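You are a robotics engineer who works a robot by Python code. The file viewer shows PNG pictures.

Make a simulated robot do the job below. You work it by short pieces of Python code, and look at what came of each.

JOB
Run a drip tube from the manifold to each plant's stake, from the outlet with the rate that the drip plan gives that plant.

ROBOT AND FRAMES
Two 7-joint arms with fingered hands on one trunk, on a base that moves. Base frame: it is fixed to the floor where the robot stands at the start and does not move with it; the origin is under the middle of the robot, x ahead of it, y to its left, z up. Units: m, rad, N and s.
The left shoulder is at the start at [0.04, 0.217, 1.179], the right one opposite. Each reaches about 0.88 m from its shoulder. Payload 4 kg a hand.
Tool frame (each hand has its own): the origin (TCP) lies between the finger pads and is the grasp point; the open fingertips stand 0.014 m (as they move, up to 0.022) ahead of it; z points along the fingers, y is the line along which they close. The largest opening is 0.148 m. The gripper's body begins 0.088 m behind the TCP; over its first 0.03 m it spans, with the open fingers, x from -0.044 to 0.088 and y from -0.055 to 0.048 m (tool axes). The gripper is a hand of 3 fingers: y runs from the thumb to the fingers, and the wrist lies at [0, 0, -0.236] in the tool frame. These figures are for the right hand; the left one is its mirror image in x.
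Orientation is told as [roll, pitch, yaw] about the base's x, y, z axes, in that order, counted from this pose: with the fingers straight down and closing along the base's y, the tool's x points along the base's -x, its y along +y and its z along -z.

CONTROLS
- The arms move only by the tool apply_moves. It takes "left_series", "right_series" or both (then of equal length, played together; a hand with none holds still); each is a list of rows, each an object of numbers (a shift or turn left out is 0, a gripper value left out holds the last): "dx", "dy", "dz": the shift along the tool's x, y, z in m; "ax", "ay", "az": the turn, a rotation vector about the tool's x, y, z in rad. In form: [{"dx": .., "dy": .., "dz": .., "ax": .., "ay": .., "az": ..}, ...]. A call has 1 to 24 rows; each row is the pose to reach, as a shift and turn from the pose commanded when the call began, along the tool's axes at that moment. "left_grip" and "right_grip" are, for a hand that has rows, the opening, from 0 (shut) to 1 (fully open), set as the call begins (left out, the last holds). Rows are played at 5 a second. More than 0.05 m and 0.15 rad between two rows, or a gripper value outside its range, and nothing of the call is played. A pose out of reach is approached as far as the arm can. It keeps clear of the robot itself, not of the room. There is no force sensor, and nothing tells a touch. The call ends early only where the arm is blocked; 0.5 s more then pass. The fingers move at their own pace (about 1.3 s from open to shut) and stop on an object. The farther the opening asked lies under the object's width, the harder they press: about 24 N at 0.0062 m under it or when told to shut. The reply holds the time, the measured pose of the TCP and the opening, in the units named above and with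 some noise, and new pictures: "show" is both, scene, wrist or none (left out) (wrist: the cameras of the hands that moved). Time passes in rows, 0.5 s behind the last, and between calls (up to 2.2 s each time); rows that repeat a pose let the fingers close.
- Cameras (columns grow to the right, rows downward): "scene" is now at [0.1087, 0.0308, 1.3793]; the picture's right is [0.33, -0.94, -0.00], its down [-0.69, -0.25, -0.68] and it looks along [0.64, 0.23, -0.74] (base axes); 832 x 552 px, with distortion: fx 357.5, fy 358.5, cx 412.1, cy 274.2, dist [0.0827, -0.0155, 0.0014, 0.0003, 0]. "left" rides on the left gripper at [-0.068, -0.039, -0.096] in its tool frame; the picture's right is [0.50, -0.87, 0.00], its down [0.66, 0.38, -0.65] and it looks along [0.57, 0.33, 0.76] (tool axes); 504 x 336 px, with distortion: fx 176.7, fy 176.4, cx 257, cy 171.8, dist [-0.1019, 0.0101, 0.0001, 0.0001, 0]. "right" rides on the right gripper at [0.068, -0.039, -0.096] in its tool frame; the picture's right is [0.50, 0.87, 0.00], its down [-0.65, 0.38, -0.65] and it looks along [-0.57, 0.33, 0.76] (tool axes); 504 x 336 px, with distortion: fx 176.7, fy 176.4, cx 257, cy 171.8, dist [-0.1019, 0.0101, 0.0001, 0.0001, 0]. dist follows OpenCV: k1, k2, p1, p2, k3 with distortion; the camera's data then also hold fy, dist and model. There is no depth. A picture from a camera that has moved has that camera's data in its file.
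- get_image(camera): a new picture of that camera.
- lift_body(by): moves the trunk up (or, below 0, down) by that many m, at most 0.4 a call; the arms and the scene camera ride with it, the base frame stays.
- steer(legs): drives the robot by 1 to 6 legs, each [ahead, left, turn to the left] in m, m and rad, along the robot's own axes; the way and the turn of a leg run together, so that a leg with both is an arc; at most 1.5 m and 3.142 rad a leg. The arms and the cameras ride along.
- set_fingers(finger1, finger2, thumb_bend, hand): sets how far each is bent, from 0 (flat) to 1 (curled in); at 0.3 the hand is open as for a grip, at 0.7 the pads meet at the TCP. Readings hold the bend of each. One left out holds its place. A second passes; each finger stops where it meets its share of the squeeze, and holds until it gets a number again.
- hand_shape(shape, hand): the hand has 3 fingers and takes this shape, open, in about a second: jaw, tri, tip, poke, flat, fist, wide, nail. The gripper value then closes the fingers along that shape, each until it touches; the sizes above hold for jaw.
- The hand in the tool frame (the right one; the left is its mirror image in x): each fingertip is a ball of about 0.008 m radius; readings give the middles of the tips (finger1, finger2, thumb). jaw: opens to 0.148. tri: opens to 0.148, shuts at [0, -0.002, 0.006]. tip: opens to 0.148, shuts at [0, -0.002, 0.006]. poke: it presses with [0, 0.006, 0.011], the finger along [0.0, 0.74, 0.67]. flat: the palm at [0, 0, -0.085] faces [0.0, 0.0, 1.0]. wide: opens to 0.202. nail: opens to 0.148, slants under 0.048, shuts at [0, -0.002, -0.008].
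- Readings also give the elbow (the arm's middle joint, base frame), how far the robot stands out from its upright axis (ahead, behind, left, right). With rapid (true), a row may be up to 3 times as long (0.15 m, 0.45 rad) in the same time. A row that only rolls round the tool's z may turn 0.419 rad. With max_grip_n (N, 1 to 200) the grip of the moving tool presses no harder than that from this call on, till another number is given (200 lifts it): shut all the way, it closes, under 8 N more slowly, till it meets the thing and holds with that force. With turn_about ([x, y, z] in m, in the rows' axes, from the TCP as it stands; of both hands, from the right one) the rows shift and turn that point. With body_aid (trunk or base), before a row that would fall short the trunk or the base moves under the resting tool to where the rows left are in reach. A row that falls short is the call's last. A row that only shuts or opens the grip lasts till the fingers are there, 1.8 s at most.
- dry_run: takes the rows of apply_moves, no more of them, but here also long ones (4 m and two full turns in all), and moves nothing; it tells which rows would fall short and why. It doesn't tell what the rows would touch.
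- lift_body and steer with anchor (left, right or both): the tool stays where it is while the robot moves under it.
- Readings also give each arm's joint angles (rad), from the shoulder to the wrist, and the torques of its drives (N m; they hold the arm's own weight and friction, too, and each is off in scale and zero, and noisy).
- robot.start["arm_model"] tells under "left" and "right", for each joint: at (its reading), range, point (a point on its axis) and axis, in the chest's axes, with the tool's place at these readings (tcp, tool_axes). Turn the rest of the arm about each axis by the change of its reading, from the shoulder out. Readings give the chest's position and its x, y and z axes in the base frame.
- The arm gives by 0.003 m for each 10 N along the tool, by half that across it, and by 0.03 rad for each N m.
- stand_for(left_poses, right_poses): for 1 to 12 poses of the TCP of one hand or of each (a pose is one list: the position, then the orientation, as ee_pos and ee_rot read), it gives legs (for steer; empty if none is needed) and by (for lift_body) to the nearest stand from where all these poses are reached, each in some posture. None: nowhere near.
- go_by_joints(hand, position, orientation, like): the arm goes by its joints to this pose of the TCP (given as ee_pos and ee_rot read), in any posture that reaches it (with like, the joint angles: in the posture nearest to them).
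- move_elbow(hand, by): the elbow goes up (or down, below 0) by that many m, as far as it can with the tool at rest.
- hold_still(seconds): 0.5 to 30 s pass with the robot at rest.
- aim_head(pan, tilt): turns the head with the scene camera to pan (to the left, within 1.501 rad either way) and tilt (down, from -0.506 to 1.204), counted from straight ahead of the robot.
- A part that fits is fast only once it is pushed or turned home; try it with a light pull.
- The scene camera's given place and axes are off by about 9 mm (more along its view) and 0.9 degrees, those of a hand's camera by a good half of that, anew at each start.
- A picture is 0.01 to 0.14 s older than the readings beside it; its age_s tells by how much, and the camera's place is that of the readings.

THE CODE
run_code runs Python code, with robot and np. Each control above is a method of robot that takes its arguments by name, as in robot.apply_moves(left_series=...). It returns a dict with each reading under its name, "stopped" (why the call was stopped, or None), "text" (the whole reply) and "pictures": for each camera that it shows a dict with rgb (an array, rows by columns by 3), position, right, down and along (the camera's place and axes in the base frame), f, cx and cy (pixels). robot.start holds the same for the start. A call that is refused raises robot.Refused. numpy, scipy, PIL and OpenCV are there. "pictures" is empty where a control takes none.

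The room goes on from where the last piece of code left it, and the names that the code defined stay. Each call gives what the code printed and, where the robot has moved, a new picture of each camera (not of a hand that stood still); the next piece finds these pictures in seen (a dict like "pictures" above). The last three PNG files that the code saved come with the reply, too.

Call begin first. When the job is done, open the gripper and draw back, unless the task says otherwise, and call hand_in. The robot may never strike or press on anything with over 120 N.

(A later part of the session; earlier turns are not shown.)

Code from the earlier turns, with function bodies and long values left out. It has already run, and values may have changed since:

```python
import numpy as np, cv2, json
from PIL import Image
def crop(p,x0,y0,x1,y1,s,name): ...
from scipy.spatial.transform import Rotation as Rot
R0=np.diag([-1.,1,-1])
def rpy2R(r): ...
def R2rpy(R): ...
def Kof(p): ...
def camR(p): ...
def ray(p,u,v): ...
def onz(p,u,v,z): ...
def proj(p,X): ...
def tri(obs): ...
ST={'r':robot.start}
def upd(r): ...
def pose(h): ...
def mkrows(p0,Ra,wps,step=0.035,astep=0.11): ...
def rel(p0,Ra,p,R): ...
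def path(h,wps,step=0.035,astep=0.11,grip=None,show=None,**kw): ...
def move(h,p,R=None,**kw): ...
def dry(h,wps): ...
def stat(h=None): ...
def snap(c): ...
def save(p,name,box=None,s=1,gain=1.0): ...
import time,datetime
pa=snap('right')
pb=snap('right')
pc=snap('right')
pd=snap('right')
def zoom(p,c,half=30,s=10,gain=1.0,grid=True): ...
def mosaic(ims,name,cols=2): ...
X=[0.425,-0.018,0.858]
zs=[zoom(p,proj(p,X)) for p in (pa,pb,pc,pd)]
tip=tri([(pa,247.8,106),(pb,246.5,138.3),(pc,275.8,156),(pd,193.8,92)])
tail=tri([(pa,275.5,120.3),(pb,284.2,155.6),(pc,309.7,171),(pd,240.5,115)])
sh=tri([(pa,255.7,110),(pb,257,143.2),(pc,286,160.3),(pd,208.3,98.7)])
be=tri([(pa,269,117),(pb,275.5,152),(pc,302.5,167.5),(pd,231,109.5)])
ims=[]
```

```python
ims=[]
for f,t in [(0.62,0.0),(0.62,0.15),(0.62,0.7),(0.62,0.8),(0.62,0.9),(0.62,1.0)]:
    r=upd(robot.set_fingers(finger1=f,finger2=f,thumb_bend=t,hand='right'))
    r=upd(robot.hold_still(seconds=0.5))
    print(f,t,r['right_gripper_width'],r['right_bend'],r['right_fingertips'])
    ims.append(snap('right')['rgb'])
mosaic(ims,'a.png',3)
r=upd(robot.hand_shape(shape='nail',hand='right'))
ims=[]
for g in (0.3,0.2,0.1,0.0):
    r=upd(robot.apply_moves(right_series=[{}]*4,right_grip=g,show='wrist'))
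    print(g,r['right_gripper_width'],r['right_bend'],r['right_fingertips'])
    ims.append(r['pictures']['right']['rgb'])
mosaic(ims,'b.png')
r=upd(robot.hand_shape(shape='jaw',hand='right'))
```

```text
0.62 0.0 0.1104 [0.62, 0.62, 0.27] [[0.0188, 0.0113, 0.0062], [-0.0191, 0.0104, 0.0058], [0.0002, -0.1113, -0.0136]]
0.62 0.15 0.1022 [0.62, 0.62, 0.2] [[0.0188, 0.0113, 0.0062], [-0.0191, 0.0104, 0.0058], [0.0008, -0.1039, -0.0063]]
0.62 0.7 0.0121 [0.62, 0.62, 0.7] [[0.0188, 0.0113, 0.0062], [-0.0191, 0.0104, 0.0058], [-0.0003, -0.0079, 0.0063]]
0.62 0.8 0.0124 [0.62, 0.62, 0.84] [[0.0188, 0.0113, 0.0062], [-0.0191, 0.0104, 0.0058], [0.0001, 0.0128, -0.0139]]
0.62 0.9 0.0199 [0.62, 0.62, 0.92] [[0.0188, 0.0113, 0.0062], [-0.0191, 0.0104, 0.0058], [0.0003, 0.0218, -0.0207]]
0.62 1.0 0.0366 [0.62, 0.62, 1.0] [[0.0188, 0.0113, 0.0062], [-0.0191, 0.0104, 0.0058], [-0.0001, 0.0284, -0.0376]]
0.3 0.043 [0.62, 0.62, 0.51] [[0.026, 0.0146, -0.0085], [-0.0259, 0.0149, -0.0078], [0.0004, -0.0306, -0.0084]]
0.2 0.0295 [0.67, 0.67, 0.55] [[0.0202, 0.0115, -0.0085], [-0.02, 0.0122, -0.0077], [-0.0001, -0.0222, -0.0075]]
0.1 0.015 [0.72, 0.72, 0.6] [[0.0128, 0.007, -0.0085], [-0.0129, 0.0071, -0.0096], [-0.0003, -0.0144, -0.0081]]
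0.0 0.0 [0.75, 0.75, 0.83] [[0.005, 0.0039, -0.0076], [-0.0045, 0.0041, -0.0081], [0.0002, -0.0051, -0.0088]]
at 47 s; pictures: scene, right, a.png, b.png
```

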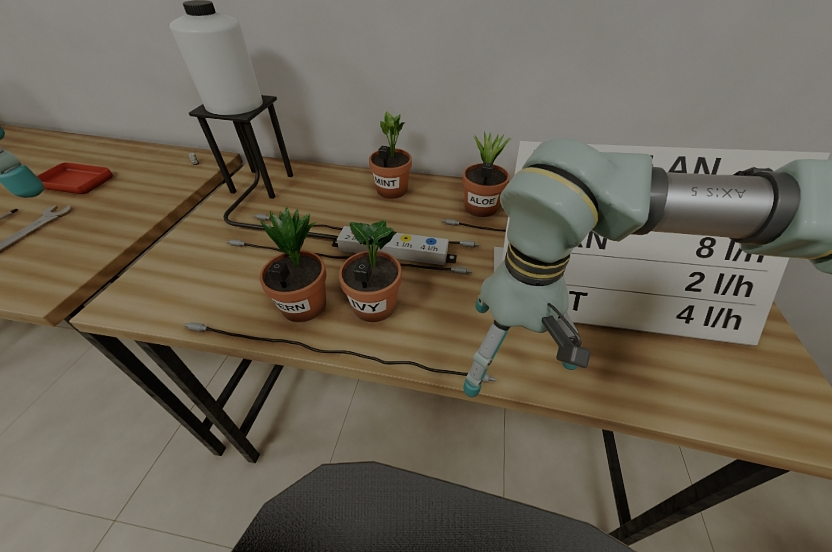

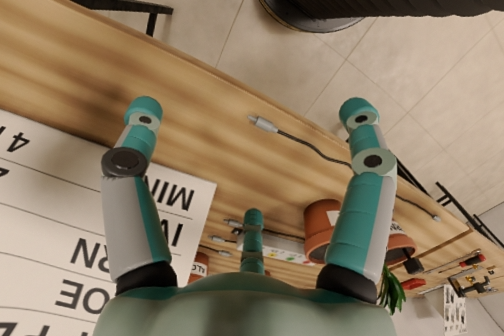

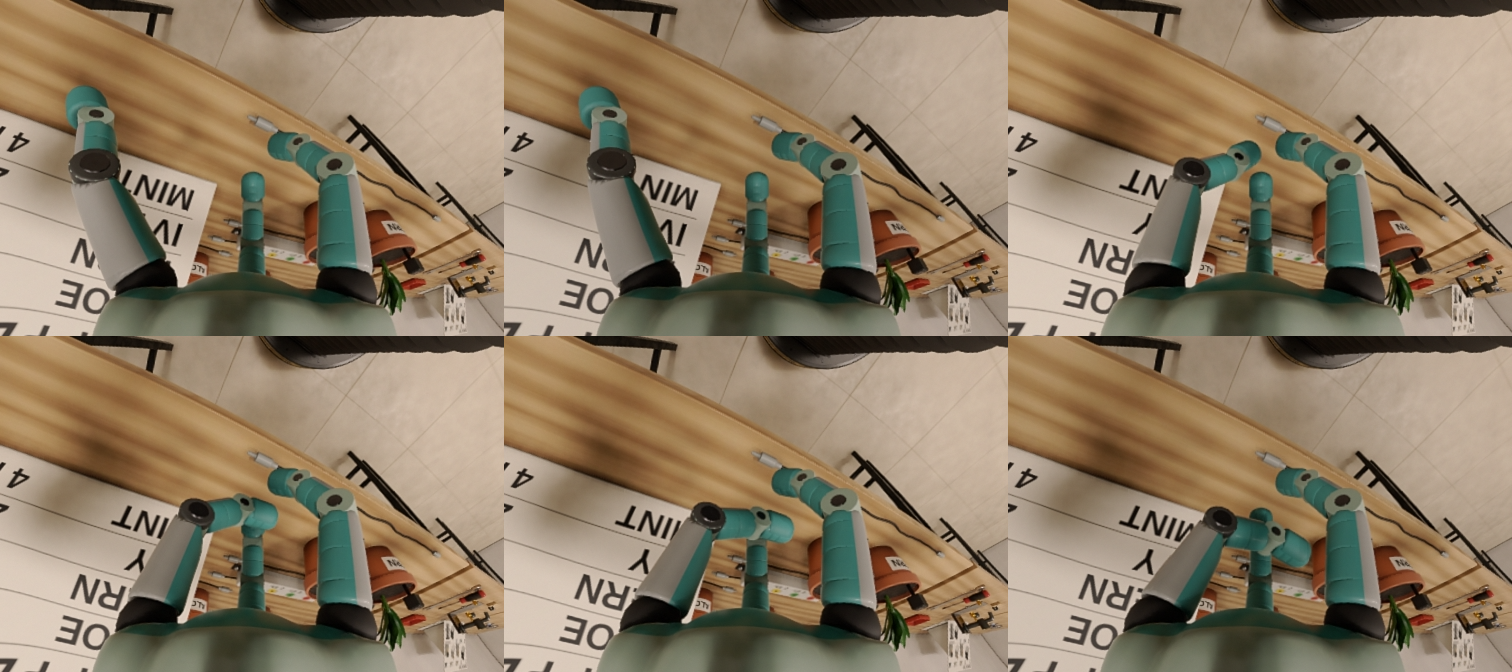

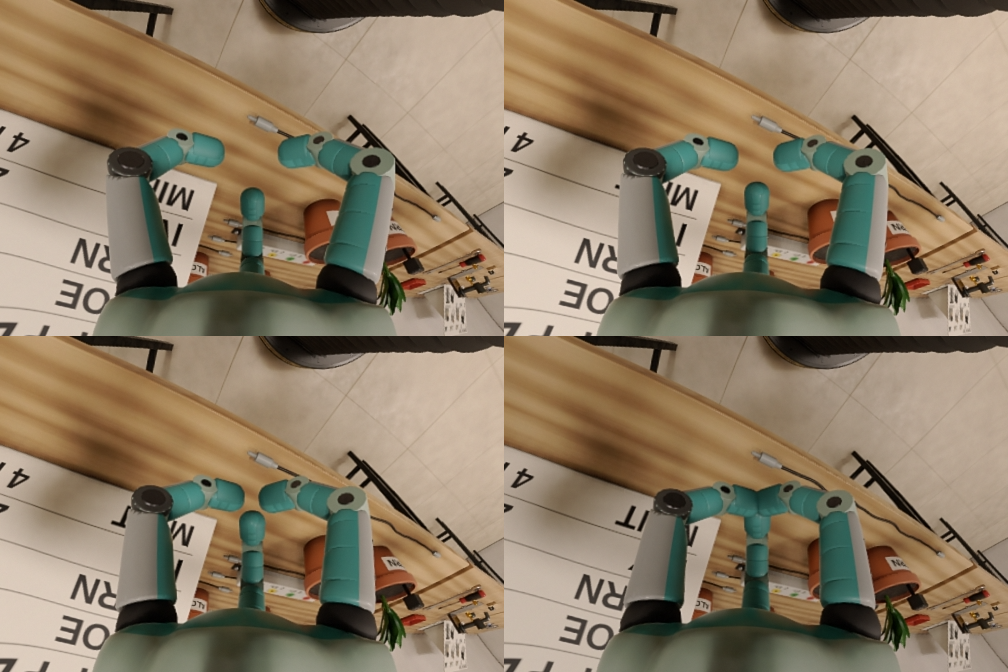

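```python
r=move('right',[0.40,-0.1,1.05],R0)
print(dry('left',[([0.30,0.45,1.1],R0)]))
r=move('left',[0.30,0.45,1.1],R0)
p1=snap('left')
r=upd(robot.aim_head(pan=0.0,tilt=1.2))
p2=r['pictures']['scene']
print(p2['position'])
save(p1,'a.png',None,2)
stat()
```

```text
every row is in reach
left fingertips at the last pose, as now bent (base frame): [[0.369, 0.491, 1.097], [0.227, 0.491, 1.096], [0.298, 0.368, 1.096]]
[0.0852 0.0018 1.3694]
stopped None
t 51.7
left_ee_pos [0.2981, 0.4511, 1.1007]
left_ee_rot [0.002, -0.006, -0.001]
left_gripper_width 0.1478
left_shape jaw
left_bend [0.3, 0.3, 0.3]
left_fingertips [[-0.0708, 0.0404, 0.0061], [0.0718, 0.0409, 0.006], [0.0005, -0.082, 0.0065]]
left_joint angles [2.637, 1.527, -2.143, 2.135, -2.295, 2.555, -1.944]
left_joint torques [5.35, -14.16, 5.54, -1.41, -0.07, -0.02, 0.09]
left_elbow [0.0731, 0.5792, 1.2252]
right_ee_pos [0.3991, -0.1006, 1.0494]
right_ee_rot [0.004, -0.003, -0.006]
right_gripper_width 0.1475
right_shape jaw
right_bend [0.3, 0.3, 0.3]
right_fingertips [[0.07, 0.0408, 0.0065], [-0.0707, 0.0406, 0.006], [-0.0001, -0.0819, 0.0057]]
right_joint angles [1.784, 0.545, -1.527, 2.087, -1.984, 1.963, 2.487]
right_joint torques [14.97, 0.02, 6.63, -2.41, 0.08, 0.05, 0.1]
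right_elbow [0.3612, -0.3806, 1.2674]
trunk travel left (down, up) [-0.37, 0.136]
robot x, y, heading [0.0001, 0.0022, 0.0]
stands out [0.483, 0.276, 0.65, 0.44]
chest position [0.0042, 0.0021, 1.1973]
chest axes [[1.0, 0.0, -0.0034], [0.0, 1.0, -0.0014], [0.0034, 0.0014, 1.0]]
head pan, tilt [-0.002, 1.201]
at 52 s; pictures: scene, right, left, a.png
```

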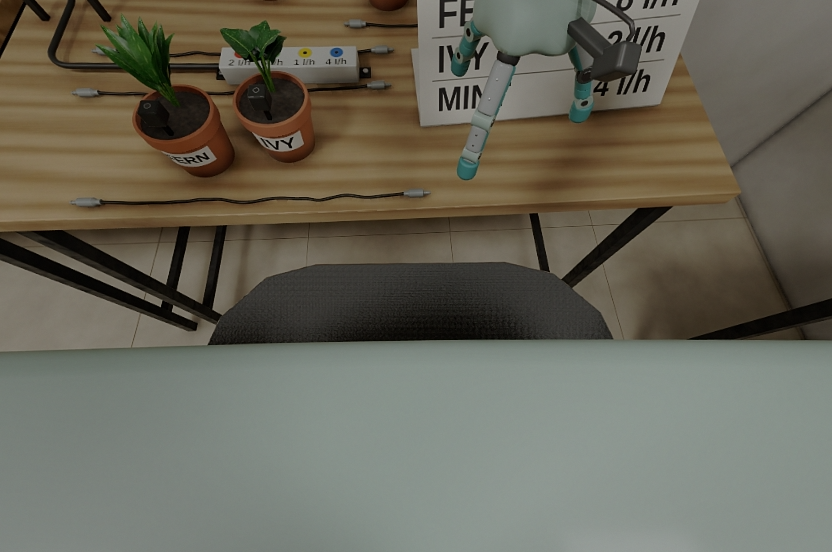

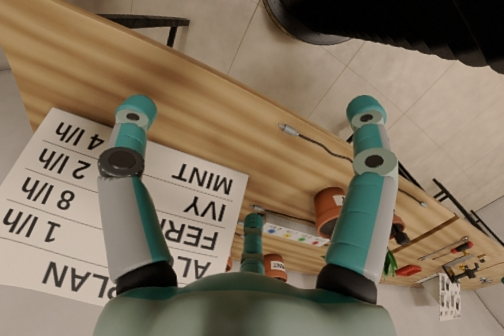

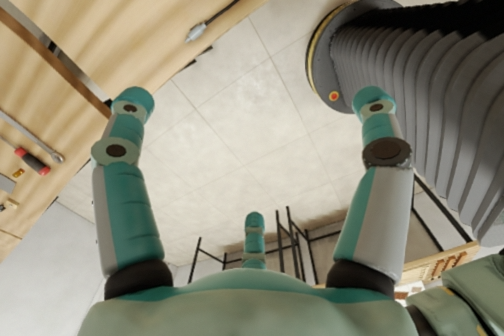

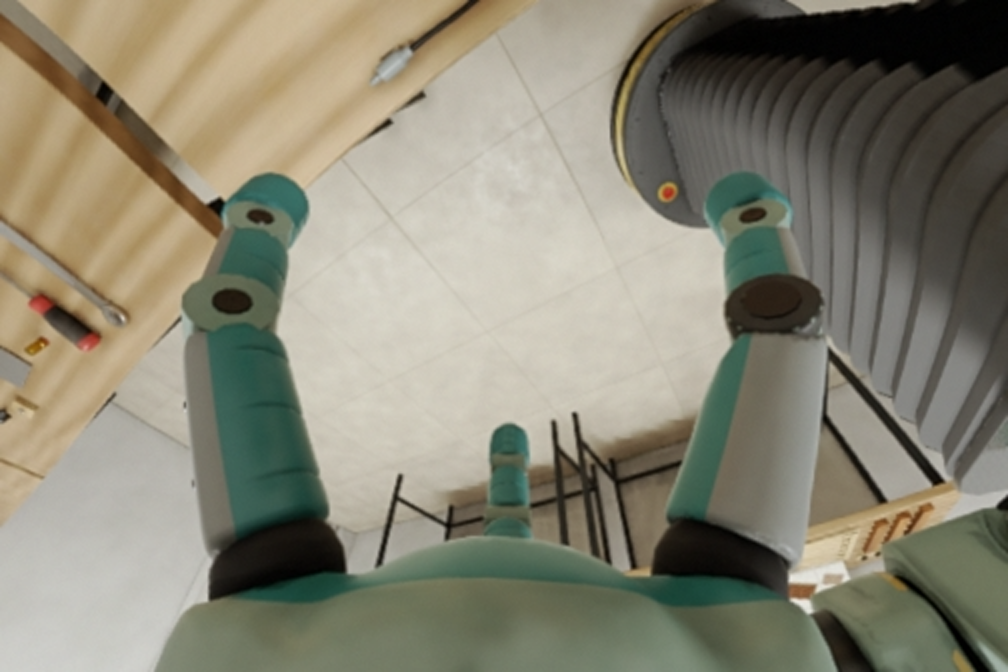

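```python
TZ=0.842
pr=seen['right']
for uv in [(0,222),(200,217),(410,210),(600,201),(738,192)]: print('edge',onz(p2,*uv,TZ))
for uv in [(195,328),(220,319),(165,308),(547,275),(565,285)]: print('foot',onz(p2,*uv,0))
for z in (0.9,1.0,1.05,1.1): print(z,onz(p2,410,262,z),onz(p2,316,265,z),onz(p2,250,290,z),onz(p2,208,345,z))
for p,uvs in [(pr,[(400,52),(450,62),(500,70),(350,37)]),(pa,[(400,16),(480,12)]),(p1,[(345,85),(410,165),(470,235)])]:
    for uv in uvs:
        o,d=ray(p,*uv); print(o,d,[ (o+d*(y-o[1])/d[1]) for y in (0.1,0.15)])
print(tri([(p1,333.5,96),(robot.start['pictures']['left'],305.5,118.5)]))
```

```text
edge [0.3761 0.6397 0.842 ]
edge [0.3887 0.3477 0.842 ]
edge [0.4043 0.0042 0.842 ]
edge [ 0.4191 -0.314   0.842 ]
edge [ 0.4321 -0.5327  0.842 ]
foot [0.3965 0.8193 0.    ]
foot [0.43   0.7353 0.    ]
foot [0.4755 0.9462 0.    ]
foot [ 0.6085 -0.5481  0.    ]
foot [ 0.5658 -0.6127  0.    ]
0.9 [0.2844 0.0039 0.9   ] [0.2799 0.1366 0.9   ] [0.2432 0.2216 0.9   ] [0.1698 0.2613 0.9   ]
1.0 [0.242  0.0034 1.    ] [0.2384 0.1079 1.    ] [0.2095 0.1748 1.    ] [0.1518 0.206  1.    ]
1.05 [0.2207 0.0032 1.05  ] [0.2177 0.0935 1.05  ] [0.1927 0.1514 1.05  ] [0.1428 0.1783 1.05  ]
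1.1 [0.1995 0.003  1.1   ] [0.1969 0.0792 1.1   ] [0.1759 0.128  1.1   ] [0.1338 0.1507 1.1   ]
[ 0.3317 -0.1397  1.1455] [-0.2553  0.537  -0.8041] [array([0.2177, 0.1   , 0.7866]), array([0.194 , 0.15  , 0.7117])]
[ 0.3317 -0.1397  1.1455] [-0.3237  0.6568 -0.681 ] [array([0.2135, 0.1   , 0.8969]), array([0.1889, 0.15  , 0.8451])]
[ 0.3317 -0.1397  1.1455] [-0.3755  0.7342 -0.5657] [array([0.2091, 0.1   , 0.9608]), array([0.1835, 0.15  , 0.9223])]
[ 0.3317 -0.1397  1.1455] [-0.1915  0.3616 -0.9125] [array([0.2048, 0.1   , 0.5406]), array([0.1783, 0.15  , 0.4144])]
[ 0.3507 -0.0688  1.0968] [-0.3492  0.435  -0.8299] [array([0.2152, 0.1   , 0.7748]), array([0.1751, 0.15  , 0.6794])]
[ 0.3507 -0.0688  1.0968] [-0.4633  0.5741 -0.6751] [array([0.2145, 0.1   , 0.8983]), array([0.1741, 0.15  , 0.8395])]
[0.3656 0.4102 1.1977] [-0.3869 -0.2604 -0.8846] [array([-0.0954,  0.1   ,  0.1438]), array([-0.0211,  0.15  ,  0.3137])]
[0.3656 0.4102 1.1977] [-0.7307 -0.3673 -0.5754] [array([-0.2516,  0.1   ,  0.7117]), array([-0.1521,  0.15  ,  0.79  ])]
[0.3656 0.4102 1.1977] [-0.8652 -0.4276 -0.2618] [array([-0.262 ,  0.1   ,  1.0078]), array([-0.1608,  0.15  ,  1.0384])]
(array([-0.0799,  0.2001,  0.243 ]), [array([0., 0.]), array([-0., -0.])])
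at 52 s; pictures: none, as the robot has not moved
```

```python
r=move('right',[0.36,-0.15,1.17],R0)
r=move('left',[0.30,0.45,1.15],R0)
r=upd(robot.aim_head(pan=0.0,tilt=0.8))
r=upd(robot.steer(legs=[[0,0.2,0],[0.12,0,0]]))
stat()
```

```text
stopped None
t 58.7
left_ee_pos [0.4173, 0.6493, 1.1505]
left_ee_rot [0.001, 0.0, 0.001]
left_gripper_width 0.1478
left_shape jaw
left_bend [0.3, 0.3, 0.3]
left_fingertips [[-0.0708, 0.0404, 0.0061], [0.0718, 0.0409, 0.006], [0.0005, -0.082, 0.0065]]
left_joint angles [2.712, 1.44, -2.121, 2.046, -2.337, 2.726, -2.084]
left_joint torques [5.21, -14.88, 5.68, -2.04, -0.01, -0.13, 0.16]
left_elbow [0.2032, 0.7748, 1.2565]
right_ee_pos [0.4795, 0.0508, 1.1698]
right_ee_rot [0.003, -0.002, 0.002]
right_gripper_width 0.1475
right_shape jaw
right_bend [0.3, 0.3, 0.3]
right_fingertips [[0.07, 0.0408, 0.0065], [-0.0707, 0.0406, 0.006], [-0.0001, -0.0819, 0.0057]]
right_joint angles [2.051, 0.67, -1.426, 2.082, -1.784, 2.176, 2.297]
right_joint torques [12.9, -1.32, 5.43, -4.35, -0.06, -0.01, 0.0]
right_elbow [0.4279, -0.2181, 1.3415]
trunk travel left (down, up) [-0.368, 0.137]
robot x, y, heading [0.1202, 0.2013, -0.0]
stands out [0.442, 0.276, 0.646, 0.485]
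chest position [0.1223, 0.2026, 1.1968]
chest axes [[1.0, 0.0007, -0.0025], [-0.0007, 1.0, -0.0012], [0.0025, 0.0012, 1.0]]
head pan, tilt [-0.002, 0.799]
at 59 s; pictures: scene, right, left
```

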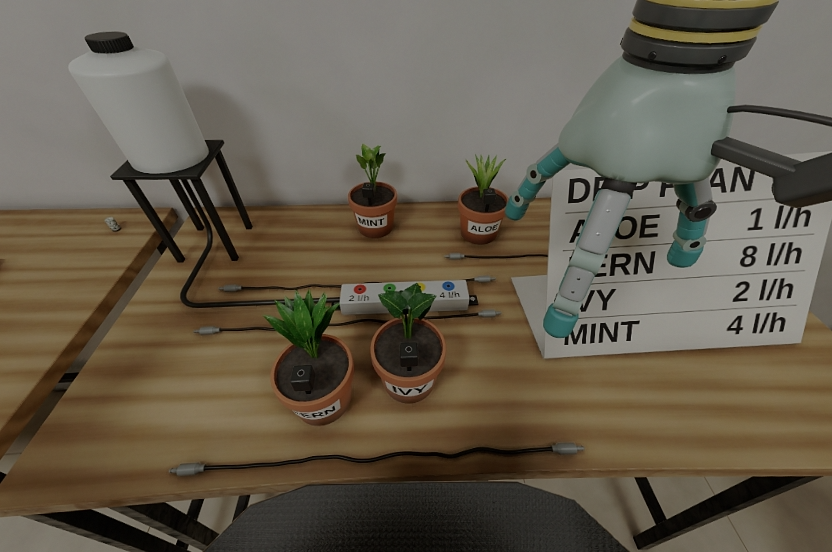

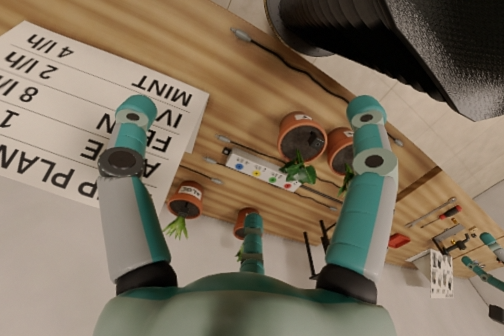

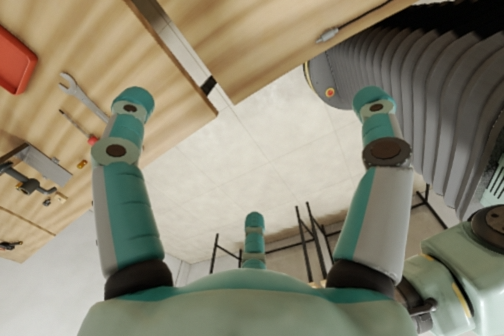

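```python
def Rz(a): return Rot.from_euler('z',a,degrees=True).as_matrix()
def Ry(a): return Rot.from_euler('y',a,degrees=True).as_matrix()
def Rx(a): return Rot.from_euler('x',a,degrees=True).as_matrix()
def shot(h):
    r=upd(robot.hold_still(seconds=0.5))
    r2=robot.get_image(camera=h)
    p=r2['pictures'][h]
    if h+'_ee_pos' in r2: upd(r2)
    p=dict(p); p['tcp'],p['Rt']=pose(h); p['tips']=np.array(ST['r'][h+'_fingertips']); p['cam']=h
    return p
r2=robot.get_image(camera='right'); print(r2.keys())
CAL=[]
def reach(h,wps):
    t=dry(h,wps); return t.startswith('every row')
plan=[([0.50,0.05,1.15],0,0,0),([0.50,0.20,1.14],0,-10,0),([0.62,0.15,1.14],30,-15,0),([0.62,0.25,1.14],60,-15,0),([0.62,0.10,1.16],90,-15,0),([0.66,0.22,1.14],120,-25,0),([0.66,0.14,1.15],150,-25,10),([0.68,0.25,1.14],180,-25,0),([0.66,0.15,1.15],210,-25,0),([0.70,0.22,1.14],240,-30,0),([0.72,0.15,1.15],270,-30,0),([0.55,0.15,1.14],270,-10,0)]
for p,yaw,pit,rol in plan:
    R=Rx(rol)@Ry(pit)@Rz(yaw)@R0
    t=dry('right',[(p,R)])
    if not t.startswith('every row'):
        print(p,yaw,t.split('\n')[0]); break
    r=move('right',p,R)
    CAL.append(shot('right'))
    print(yaw,ST['r']['right_joint angles'],ST['r']['right_elbow'])
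mosaic([c['rgb'] for c in CAL],'a.png',3)
```

```text
dict_keys(['stopped', 'text', 'taken', 'pictures'])
0 [2.011, 0.672, -1.468, 2.054, -1.831, 2.143, 2.267] [0.4338, -0.2194, 1.3343]
0 [1.977, 0.25, -1.415, 1.993, -1.969, 2.049, 2.658] [0.4893, -0.077, 1.3439]
30 [2.019, 0.37, -1.621, 1.765, -2.009, 1.892, 1.834] [0.4774, -0.1184, 1.348]
60 [2.04, 0.103, -1.646, 1.55, -1.941, 1.84, 1.377] [0.4865, -0.0241, 1.3627]
90 [2.138, 0.485, -1.733, 1.796, -1.883, 1.803, 0.717] [0.4476, -0.1597, 1.3734]
120 [2.096, 0.171, -1.77, 1.649, -1.998, 1.648, 0.44] [0.4776, -0.049, 1.3751]
150 [2.1, 0.483, -1.756, 1.829, -1.927, 1.489, -0.073] [0.4529, -0.1583, 1.3607]
180 [2.129, 0.07, -1.859, 1.489, -1.874, 1.543, -0.642] [0.4767, -0.0147, 1.3888]
210 [2.225, 0.328, -1.927, 1.766, -1.855, 1.496, -1.148] [0.4483, -0.1082, 1.4032]
240 [2.183, 0.122, -1.963, 1.569, -1.878, 1.403, -1.607] [0.4639, -0.0334, 1.3995]
270 [2.22, 0.269, -2.035, 1.607, -1.827, 1.337, -2.234] [0.4553, -0.0877, 1.4061]
270 [2.304, 0.354, -1.911, 1.941, -1.567, 1.531, -2.155] [0.4287, -0.1177, 1.4261]
at 83 s; pictures: scene, right, a.png
```

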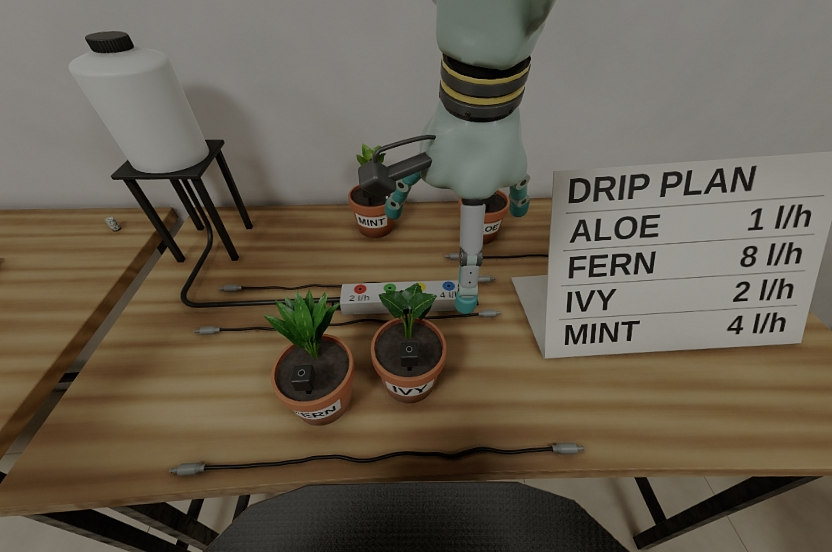

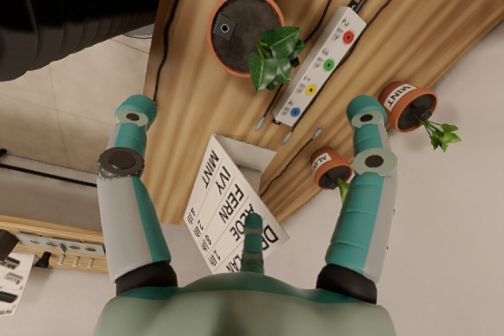

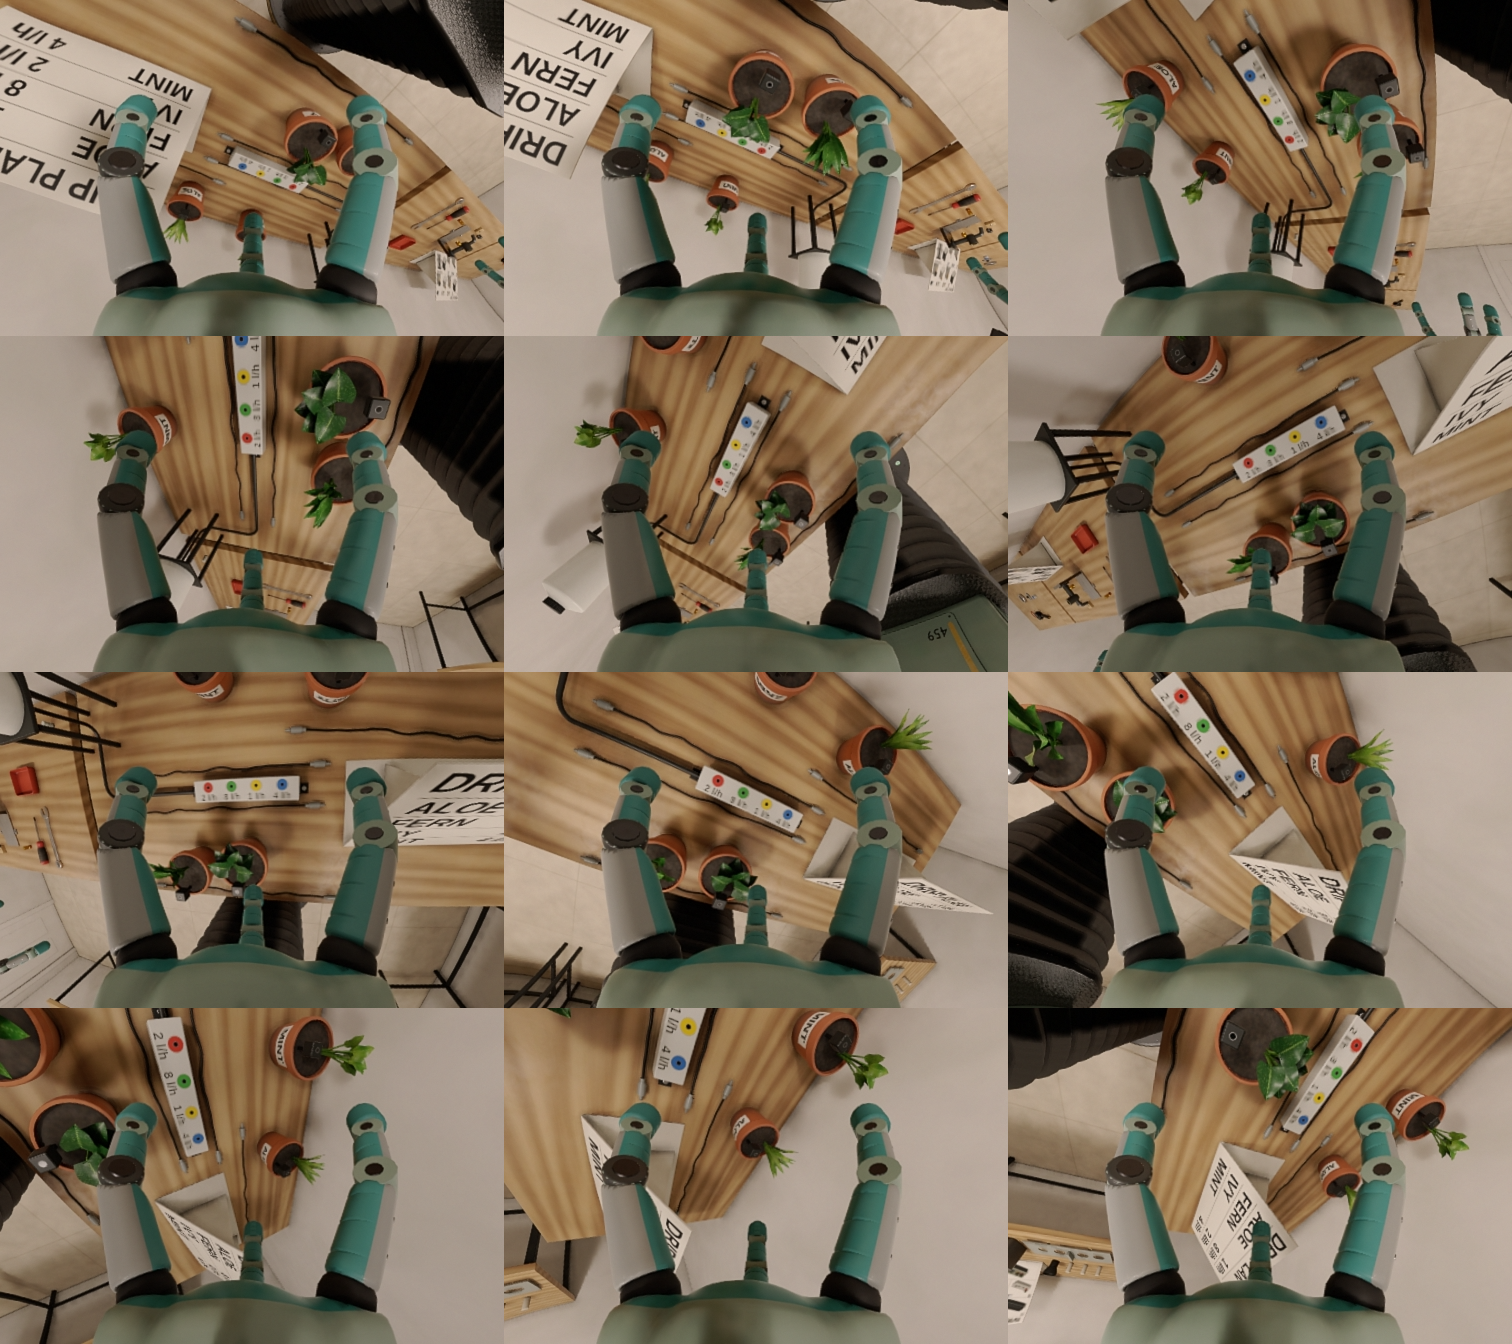

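```python
from scipy.optimize import least_squares
from scipy import ndimage as ndi
OUT={'red':np.array([0.70,0.305,0.88]),'green':np.array([0.703,0.245,0.88]),'yellow':np.array([0.706,0.187,0.88]),'blue':np.array([0.708,0.128,0.88])}
def colscore(im,c):
    im=im.astype(float); s=im.sum(2)+30; r,g,b=im[...,0]/s,im[...,1]/s,im[...,2]/s
    return {'red':r-np.maximum(g,b)-0.0,'green':g-np.maximum(r,b),'yellow':np.minimum(r,g)-b,'blue':b-np.maximum(r,g)}[c]
THR={'red':0.22,'green':0.05,'yellow':0.22,'blue':0.04}
def findring(p,c,X,rad=0.011,win=2.2):
    uv=proj(p,X); d=np.linalg.norm(X-p['position']); 
    if (X-p['position'])@p['along']<0.3*d: return None
    rp=rad*p['f']/((X-p['position'])@p['along'])
    H,W=p['rgb'].shape[:2]; h=int(rp*win+6)
    u,v=int(uv[0]),int(uv[1])
    if u<3 or v<3 or u>W-4 or v>H-4: return None
    u0,v0=max(0,u-h),max(0,v-h)
    im=cv2.resize(p['rgb'][v0:v+h,u0:u+h],None,fx=4,fy=4,interpolation=cv2.INTER_CUBIC)
    m=colscore(im,c)>THR[c]
    lab,n=ndi.label(m)
    best=None
    for i in range(1,n+1):
        mm=(lab==i).astype(np.uint8)
        if mm.sum()<40: continue
        cs,_=cv2.findContours(mm,cv2.RETR_EXTERNAL,cv2.CHAIN_APPROX_NONE); ct=max(cs,key=len)
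        if len(ct)<8: continue
        if ct[:,0,0].min()==0 or ct[:,0,1].min()==0 or ct[:,0,0].max()==mm.shape[1]-1 or ct[:,0,1].max()==mm.shape[0]-1: continue
        e=cv2.fitEllipse(ct); A=cv2.contourArea(ct); Ae=np.pi*e[1][0]*e[1][1]/4
        if abs(A/Ae-1)>0.05: continue
        big=max(e[1])/8
        if not 0.7*rp<big<1.5*rp: continue
        c2=np.array([u0+(e[0][0]+.5)/4-.5,v0+(e[0][1]+.5)/4-.5])
        dd=np.linalg.norm(c2-uv)
        if best is None or dd<best[0]: best=(dd,c2,big/rp)
    return None if best is None else best[1]
obs=[]
for i,p in enumerate(CAL):
    for c in OUT:
        q=findring(p,c,OUT[c])
        if q is not None: obs.append((i,c,q))
print(len(obs))
for c in OUT: print(c,tri([(CAL[i],*q) for i,cc,q in obs if cc==c]))
```

```text
44
red (array([0.7069, 0.2976, 0.8806]), [array([1.8, 1.3]), array([1.5, 0.4]), array([1.8, 0.1]), array([ 1.8, -0.7]), array([ 1. , -0.3]), array([ 2.3, -0.6]), array([ 2.1, -0.5]), array([ 1.8, -0.2]), array([ 2.2, -1.3]), array([ 1. , -1.1]), array([2.8, 0. ])])
green (array([0.7084, 0.2421, 0.8803]), [array([1.9, 1.3]), array([1.6, 0.4]), array([ 1.9, -0.1]), array([ 2. , -0.8]), array([ 1.3, -0.5]), array([ 2.4, -0.8]), array([ 2.2, -0.6]), array([ 1.8, -0.1]), array([ 1.8, -1.3]), array([ 0.7, -0.9]), array([ 2.8, -0.3])])
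yellow (array([0.7092, 0.1867, 0.8829]), [array([1.7, 0.9]), array([2.1, 0.4]), array([ 2.1, -0.6]), array([1.3, 0. ]), array([ 2.5, -0.5]), array([ 2. , -0.3]), array([1.7, 0.3]), array([ 1.5, -0.9]), array([ 0.5, -0.2]), array([ 0.7, -2.2]), array([ 3.2, -0.1])])
blue (array([0.711 , 0.1305, 0.8798]), [array([1.9, 1. ]), array([1.8, 0.1]), array([ 2.4, -0.6]), array([ 1.9, -0.8]), array([ 2.9, -0.8]), array([ 2.5, -0.4]), array([1.6, 0.2]), array([ 1.3, -0.5]), array([ 0.3, -0.2]), array([ 0.2, -1.7]), array([ 2.5, -0.3])])
at 83 s; pictures: none, as the robot has not moved
```

```python
CORR={'right':np.zeros(6),'left':np.zeros(6),'scene':np.zeros(6)}
def fix(p,x=None,cam=None):
    if x is None: x=CORR[cam or p['cam']]
    p=p.get('raw',p)
    q=dict(p); R=camR(p); q['raw']=p
    q['position']=np.array(p['position'])+R@x[:3]
    R2=R@Rot.from_rotvec(x[3:]).as_matrix()
    q['right'],q['down'],q['along']=R2.T
    return q
def BA(pics,obs,P0,x0=np.zeros(6),sp=0.0005,sa=0.0015,spx=0.25):
    names=list(P0); n=len(pics)
    def f(v):
        x=v[:6]; P={k:v[6+3*j:9+3*j] for j,k in enumerate(names)}; E=v[6+3*len(names):].reshape(n,6)
        qs=[fix(p,x+E[i]) for i,p in enumerate(pics)]
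        res=[(proj(qs[i],P[c])-q)/spx for i,c,q in obs]
        return np.concatenate(res+[x[:3]/0.005,x[3:]/0.01,(E[:,:3]/sp).ravel(),(E[:,3:]/sa).ravel()])
    v0=np.concatenate([x0]+[P0[k] for k in names]+[np.zeros(6*n)])
    s=least_squares(f,v0,loss='soft_l1',f_scale=2,x_scale=1e-3)
    cov=np.linalg.inv(s.jac.T@s.jac); sd=np.sqrt(np.diag(cov))
    print('corr',s.x[:6],'sd',sd[:6],'rms px',np.sqrt(np.mean((s.fun[:2*len(obs)]*spx)**2)))
    E=s.x[6+3*len(names):].reshape(n,6); print('pose err rms',E.std(0))
    P={k:s.x[6+3*j:9+3*j] for j,k in enumerate(names)}
    for j,k in enumerate(names): print(k,P[k],sd[6+3*j:9+3*j])
    return s.x[:6],P
CORR['right'],P=BA(CAL,obs,OUT); OUT.update(P)
for i in (0,5): 
    p=CAL[i]; print(p['Rt'].T@(p['position']-p['tcp']), (p['Rt'].T@camR(p)).T)
save(CAL[1],'a.png',None,3);save(CAL[3],'b.png',None,3);save(CAL[9],'c.png',None,3)
```

```text
corr [ 0.0038  0.0003 -0.0086 -0.0085  0.0026 -0.0031] sd [0.0015 0.0019 0.0015 0.0034 0.0032 0.0031] rms px 0.05276582548036139
pose err rms [0.0002 0.0002 0.0001 0.0007 0.0006 0.0004]
red [0.7049 0.2984 0.8847] [0.0011 0.0006 0.0029]
green [0.7066 0.2423 0.8846] [0.001  0.0004 0.0029]
yellow [0.7084 0.1862 0.8844] [0.001  0.0003 0.0029]
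blue [0.71   0.1301 0.8846] [0.001  0.0003 0.0029]
[ 0.0674 -0.0391 -0.0964] [[ 0.4997  0.8662 -0.    ]
 [-0.6543  0.3775 -0.6553]
 [-0.5676  0.3275  0.7554]]
[ 0.0675 -0.0389 -0.0979] [[ 0.4991  0.8665  0.002 ]
 [-0.654   0.3782 -0.6551]
 [-0.5684  0.3257  0.7555]]
at 83 s; pictures: a.png, b.png, c.png
```

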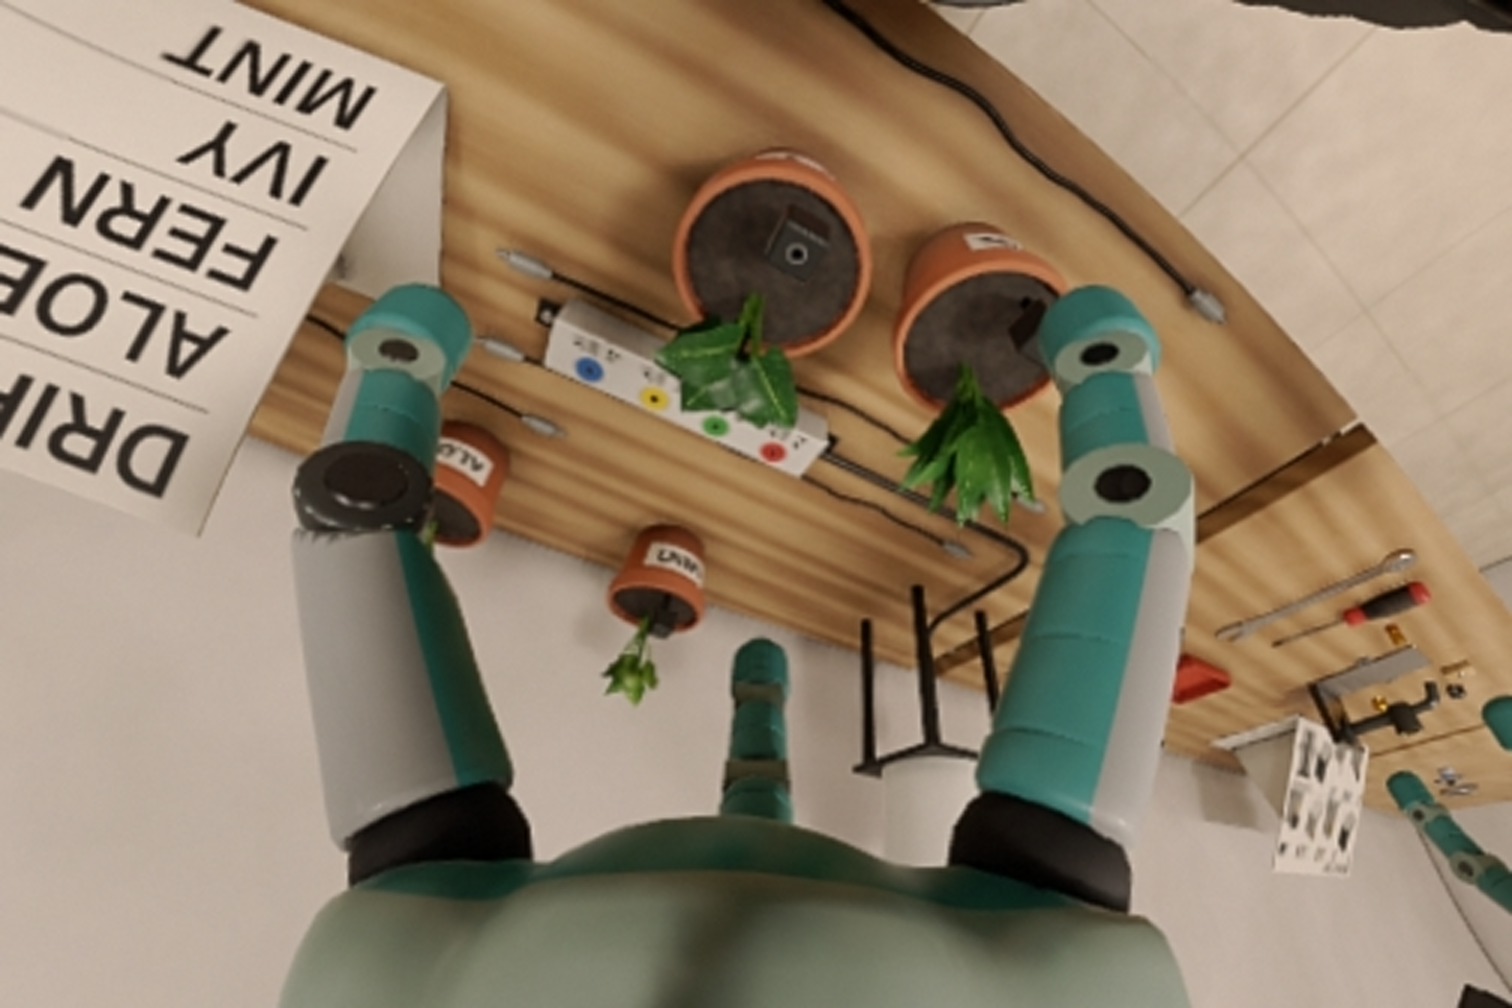

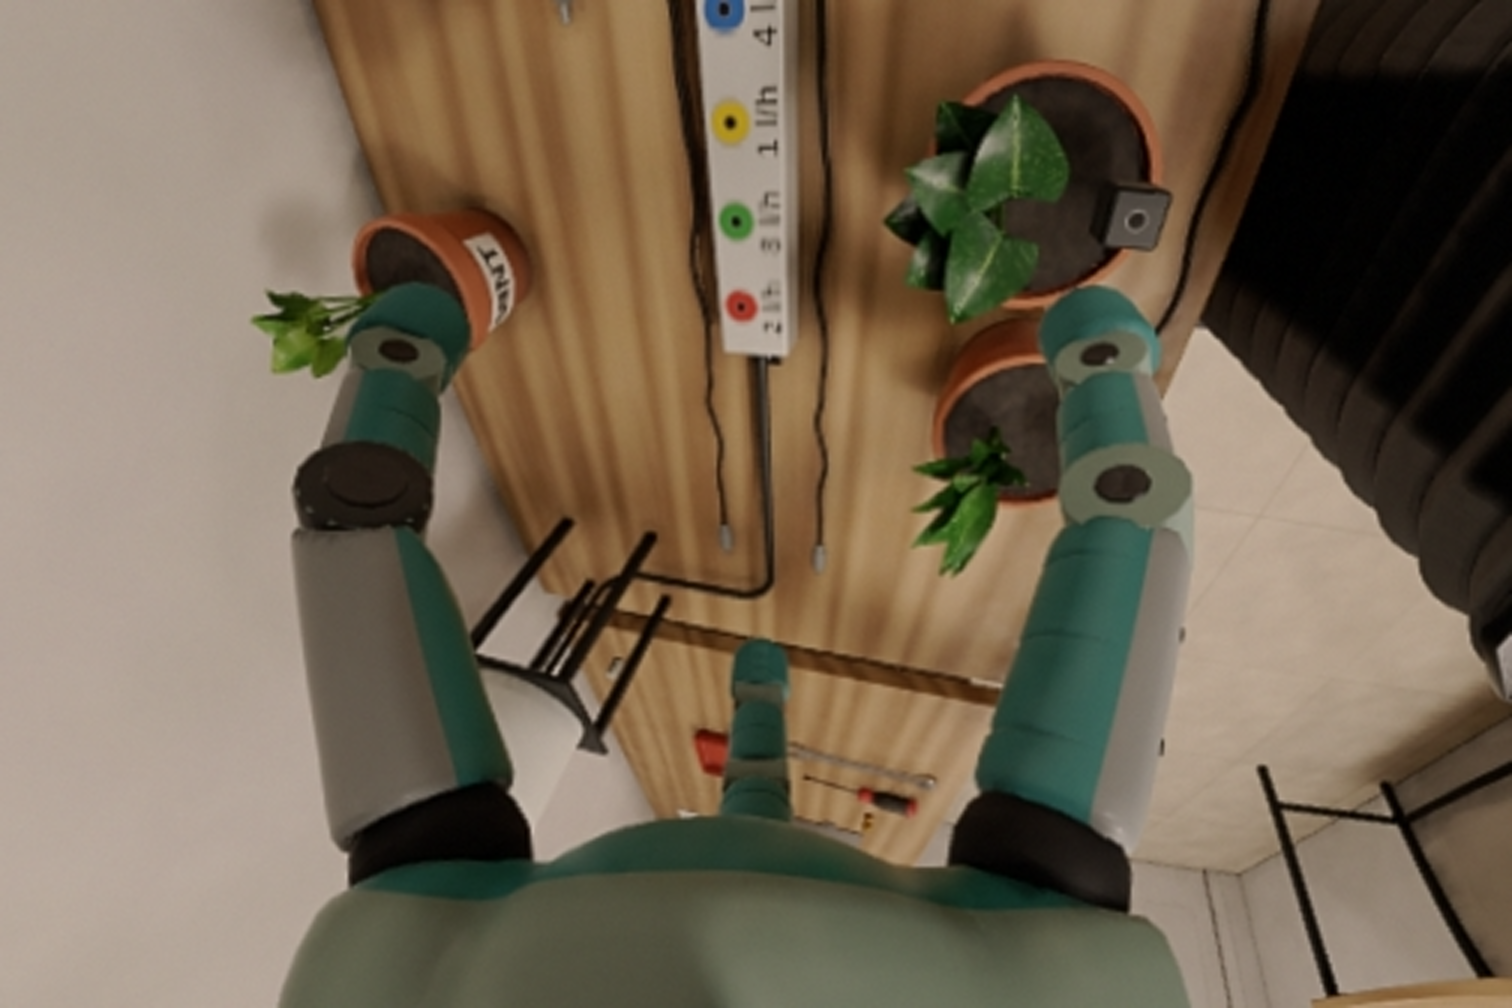

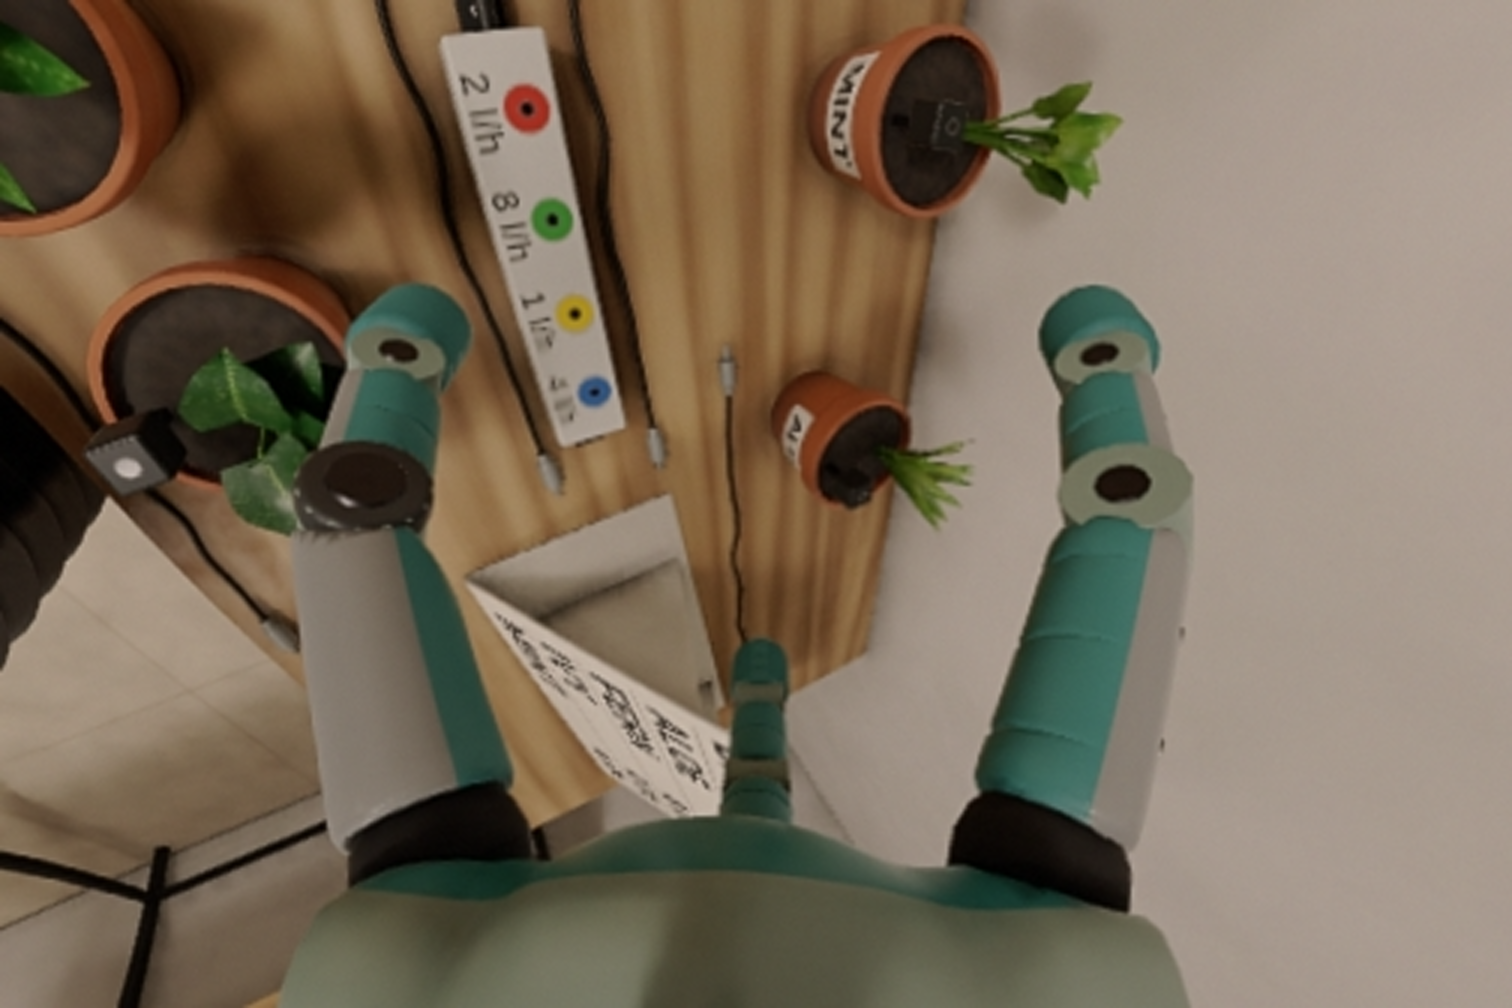

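```python
C=[fix(p) for p in CAL]
def T3(*o): 
    X,e=tri([(C[i],(u+.5)/3-.5,(v+.5)/3-.5) for i,u,v in o]); return X,np.round(np.abs(e).max(),1)
print('ivy',T3((1,797,253),(3,1137,219),(9,127,467)))
print('mint',T3((1,663,632),(9,953,128)))
print('board corner',T3((1,445,85),(9,467,578)))
print('ivy leaf',T3((1,790,425),(3,950,322)), T3((1,660,355),(3,1016,97),(9,181,410)))
print('mint top',T3((1,635,703),(3,252,320),(9,1122,120)))
print('fern top',T3((1,1003,519),(3,950,575)))
print('Cr',T3((1,503,350),(9,656,445)),'Br',T3((1,526,264),(9,551,470)),'Dl',T3((1,542,424),(9,728,373)))
print('Cl',T3((1,956,549),(3,726,537)),'Bl',T3((1,1028,501),(3,819,558)))
print('legs',T3((1,918,587),(3,651,535)),T3((1,867,620),(3,569,520)),T3((1,980,612),(3,666,598)))
sc=seen['scene']; sc['cam']='scene'
for uv in [(445,85),(440,283)]: print(onz(C[1],uv[0]/3,uv[1]/3,0.846))
print(onz(C[9],668/3,495/3,0.846))
print('manifold',[onz(C[9],u/3,v/3,0.8846) for u,v in [(442,36),(542,28),(624,427),(562,445)]])
for k,uv,z in [('fern',(301,372),0.972),('ivy',(409,349),0.972),('btop',(555,172),1.08)]: print(k,onz(sc,*uv,z))
save(CAL[10],'a.png',None,3);save(CAL[11],'b.png',None,3);save(CAL[2],'c.png',None,3)
```

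```text
ivy (array([0.5047, 0.2051, 0.9847]), np.float64(0.7))
mint (array([0.9071, 0.2898, 0.9845]), np.float64(1.5))
board corner (array([ 0.575 , -0.0228,  0.8493]), np.float64(0.4))
ivy leaf (array([0.5722, 0.246 , 1.0153]), np.float64(0.8)) (array([0.5591, 0.1879, 1.0092]), np.float64(32.3))
mint top (array([1.023 , 0.2953, 1.0166]), np.float64(8.6))
fern top (array([0.5457, 0.3694, 1.0375]), np.float64(0.7))
Cr (array([0.7569, 0.0535, 0.8562]), np.float64(0.1)) Br (array([0.6694, 0.0557, 0.8511]), np.float64(0.3)) Dl (array([0.829 , 0.1018, 0.8532]), np.float64(0.1))
Cl (array([0.7406, 0.5592, 0.8553]), np.float64(0.0)) Bl (array([0.6385, 0.5613, 0.8561]), np.float64(0.5))
legs (array([0.8384, 0.5905, 0.8443]), np.float64(0.1)) (array([0.9498, 0.5935, 0.8431]), np.float64(0.0)) (array([0.8348, 0.7016, 0.845 ]), np.float64(0.1))
[ 0.5762 -0.023   0.846 ]
[ 0.728  -0.0095  0.846 ]
[ 0.7643 -0.0125  0.846 ]
manifold [array([0.673 , 0.332 , 0.8846]), array([0.7208, 0.3331, 0.8846]), array([0.7273, 0.0951, 0.8846]), array([0.6805, 0.0948, 0.8846])]
fern [0.4709 0.3465 0.972 ]
ivy [0.5043 0.2061 0.972 ]
btop [ 0.7816 -0.0383  1.08  ]
at 83 s; pictures: a.png, b.png, c.png
```

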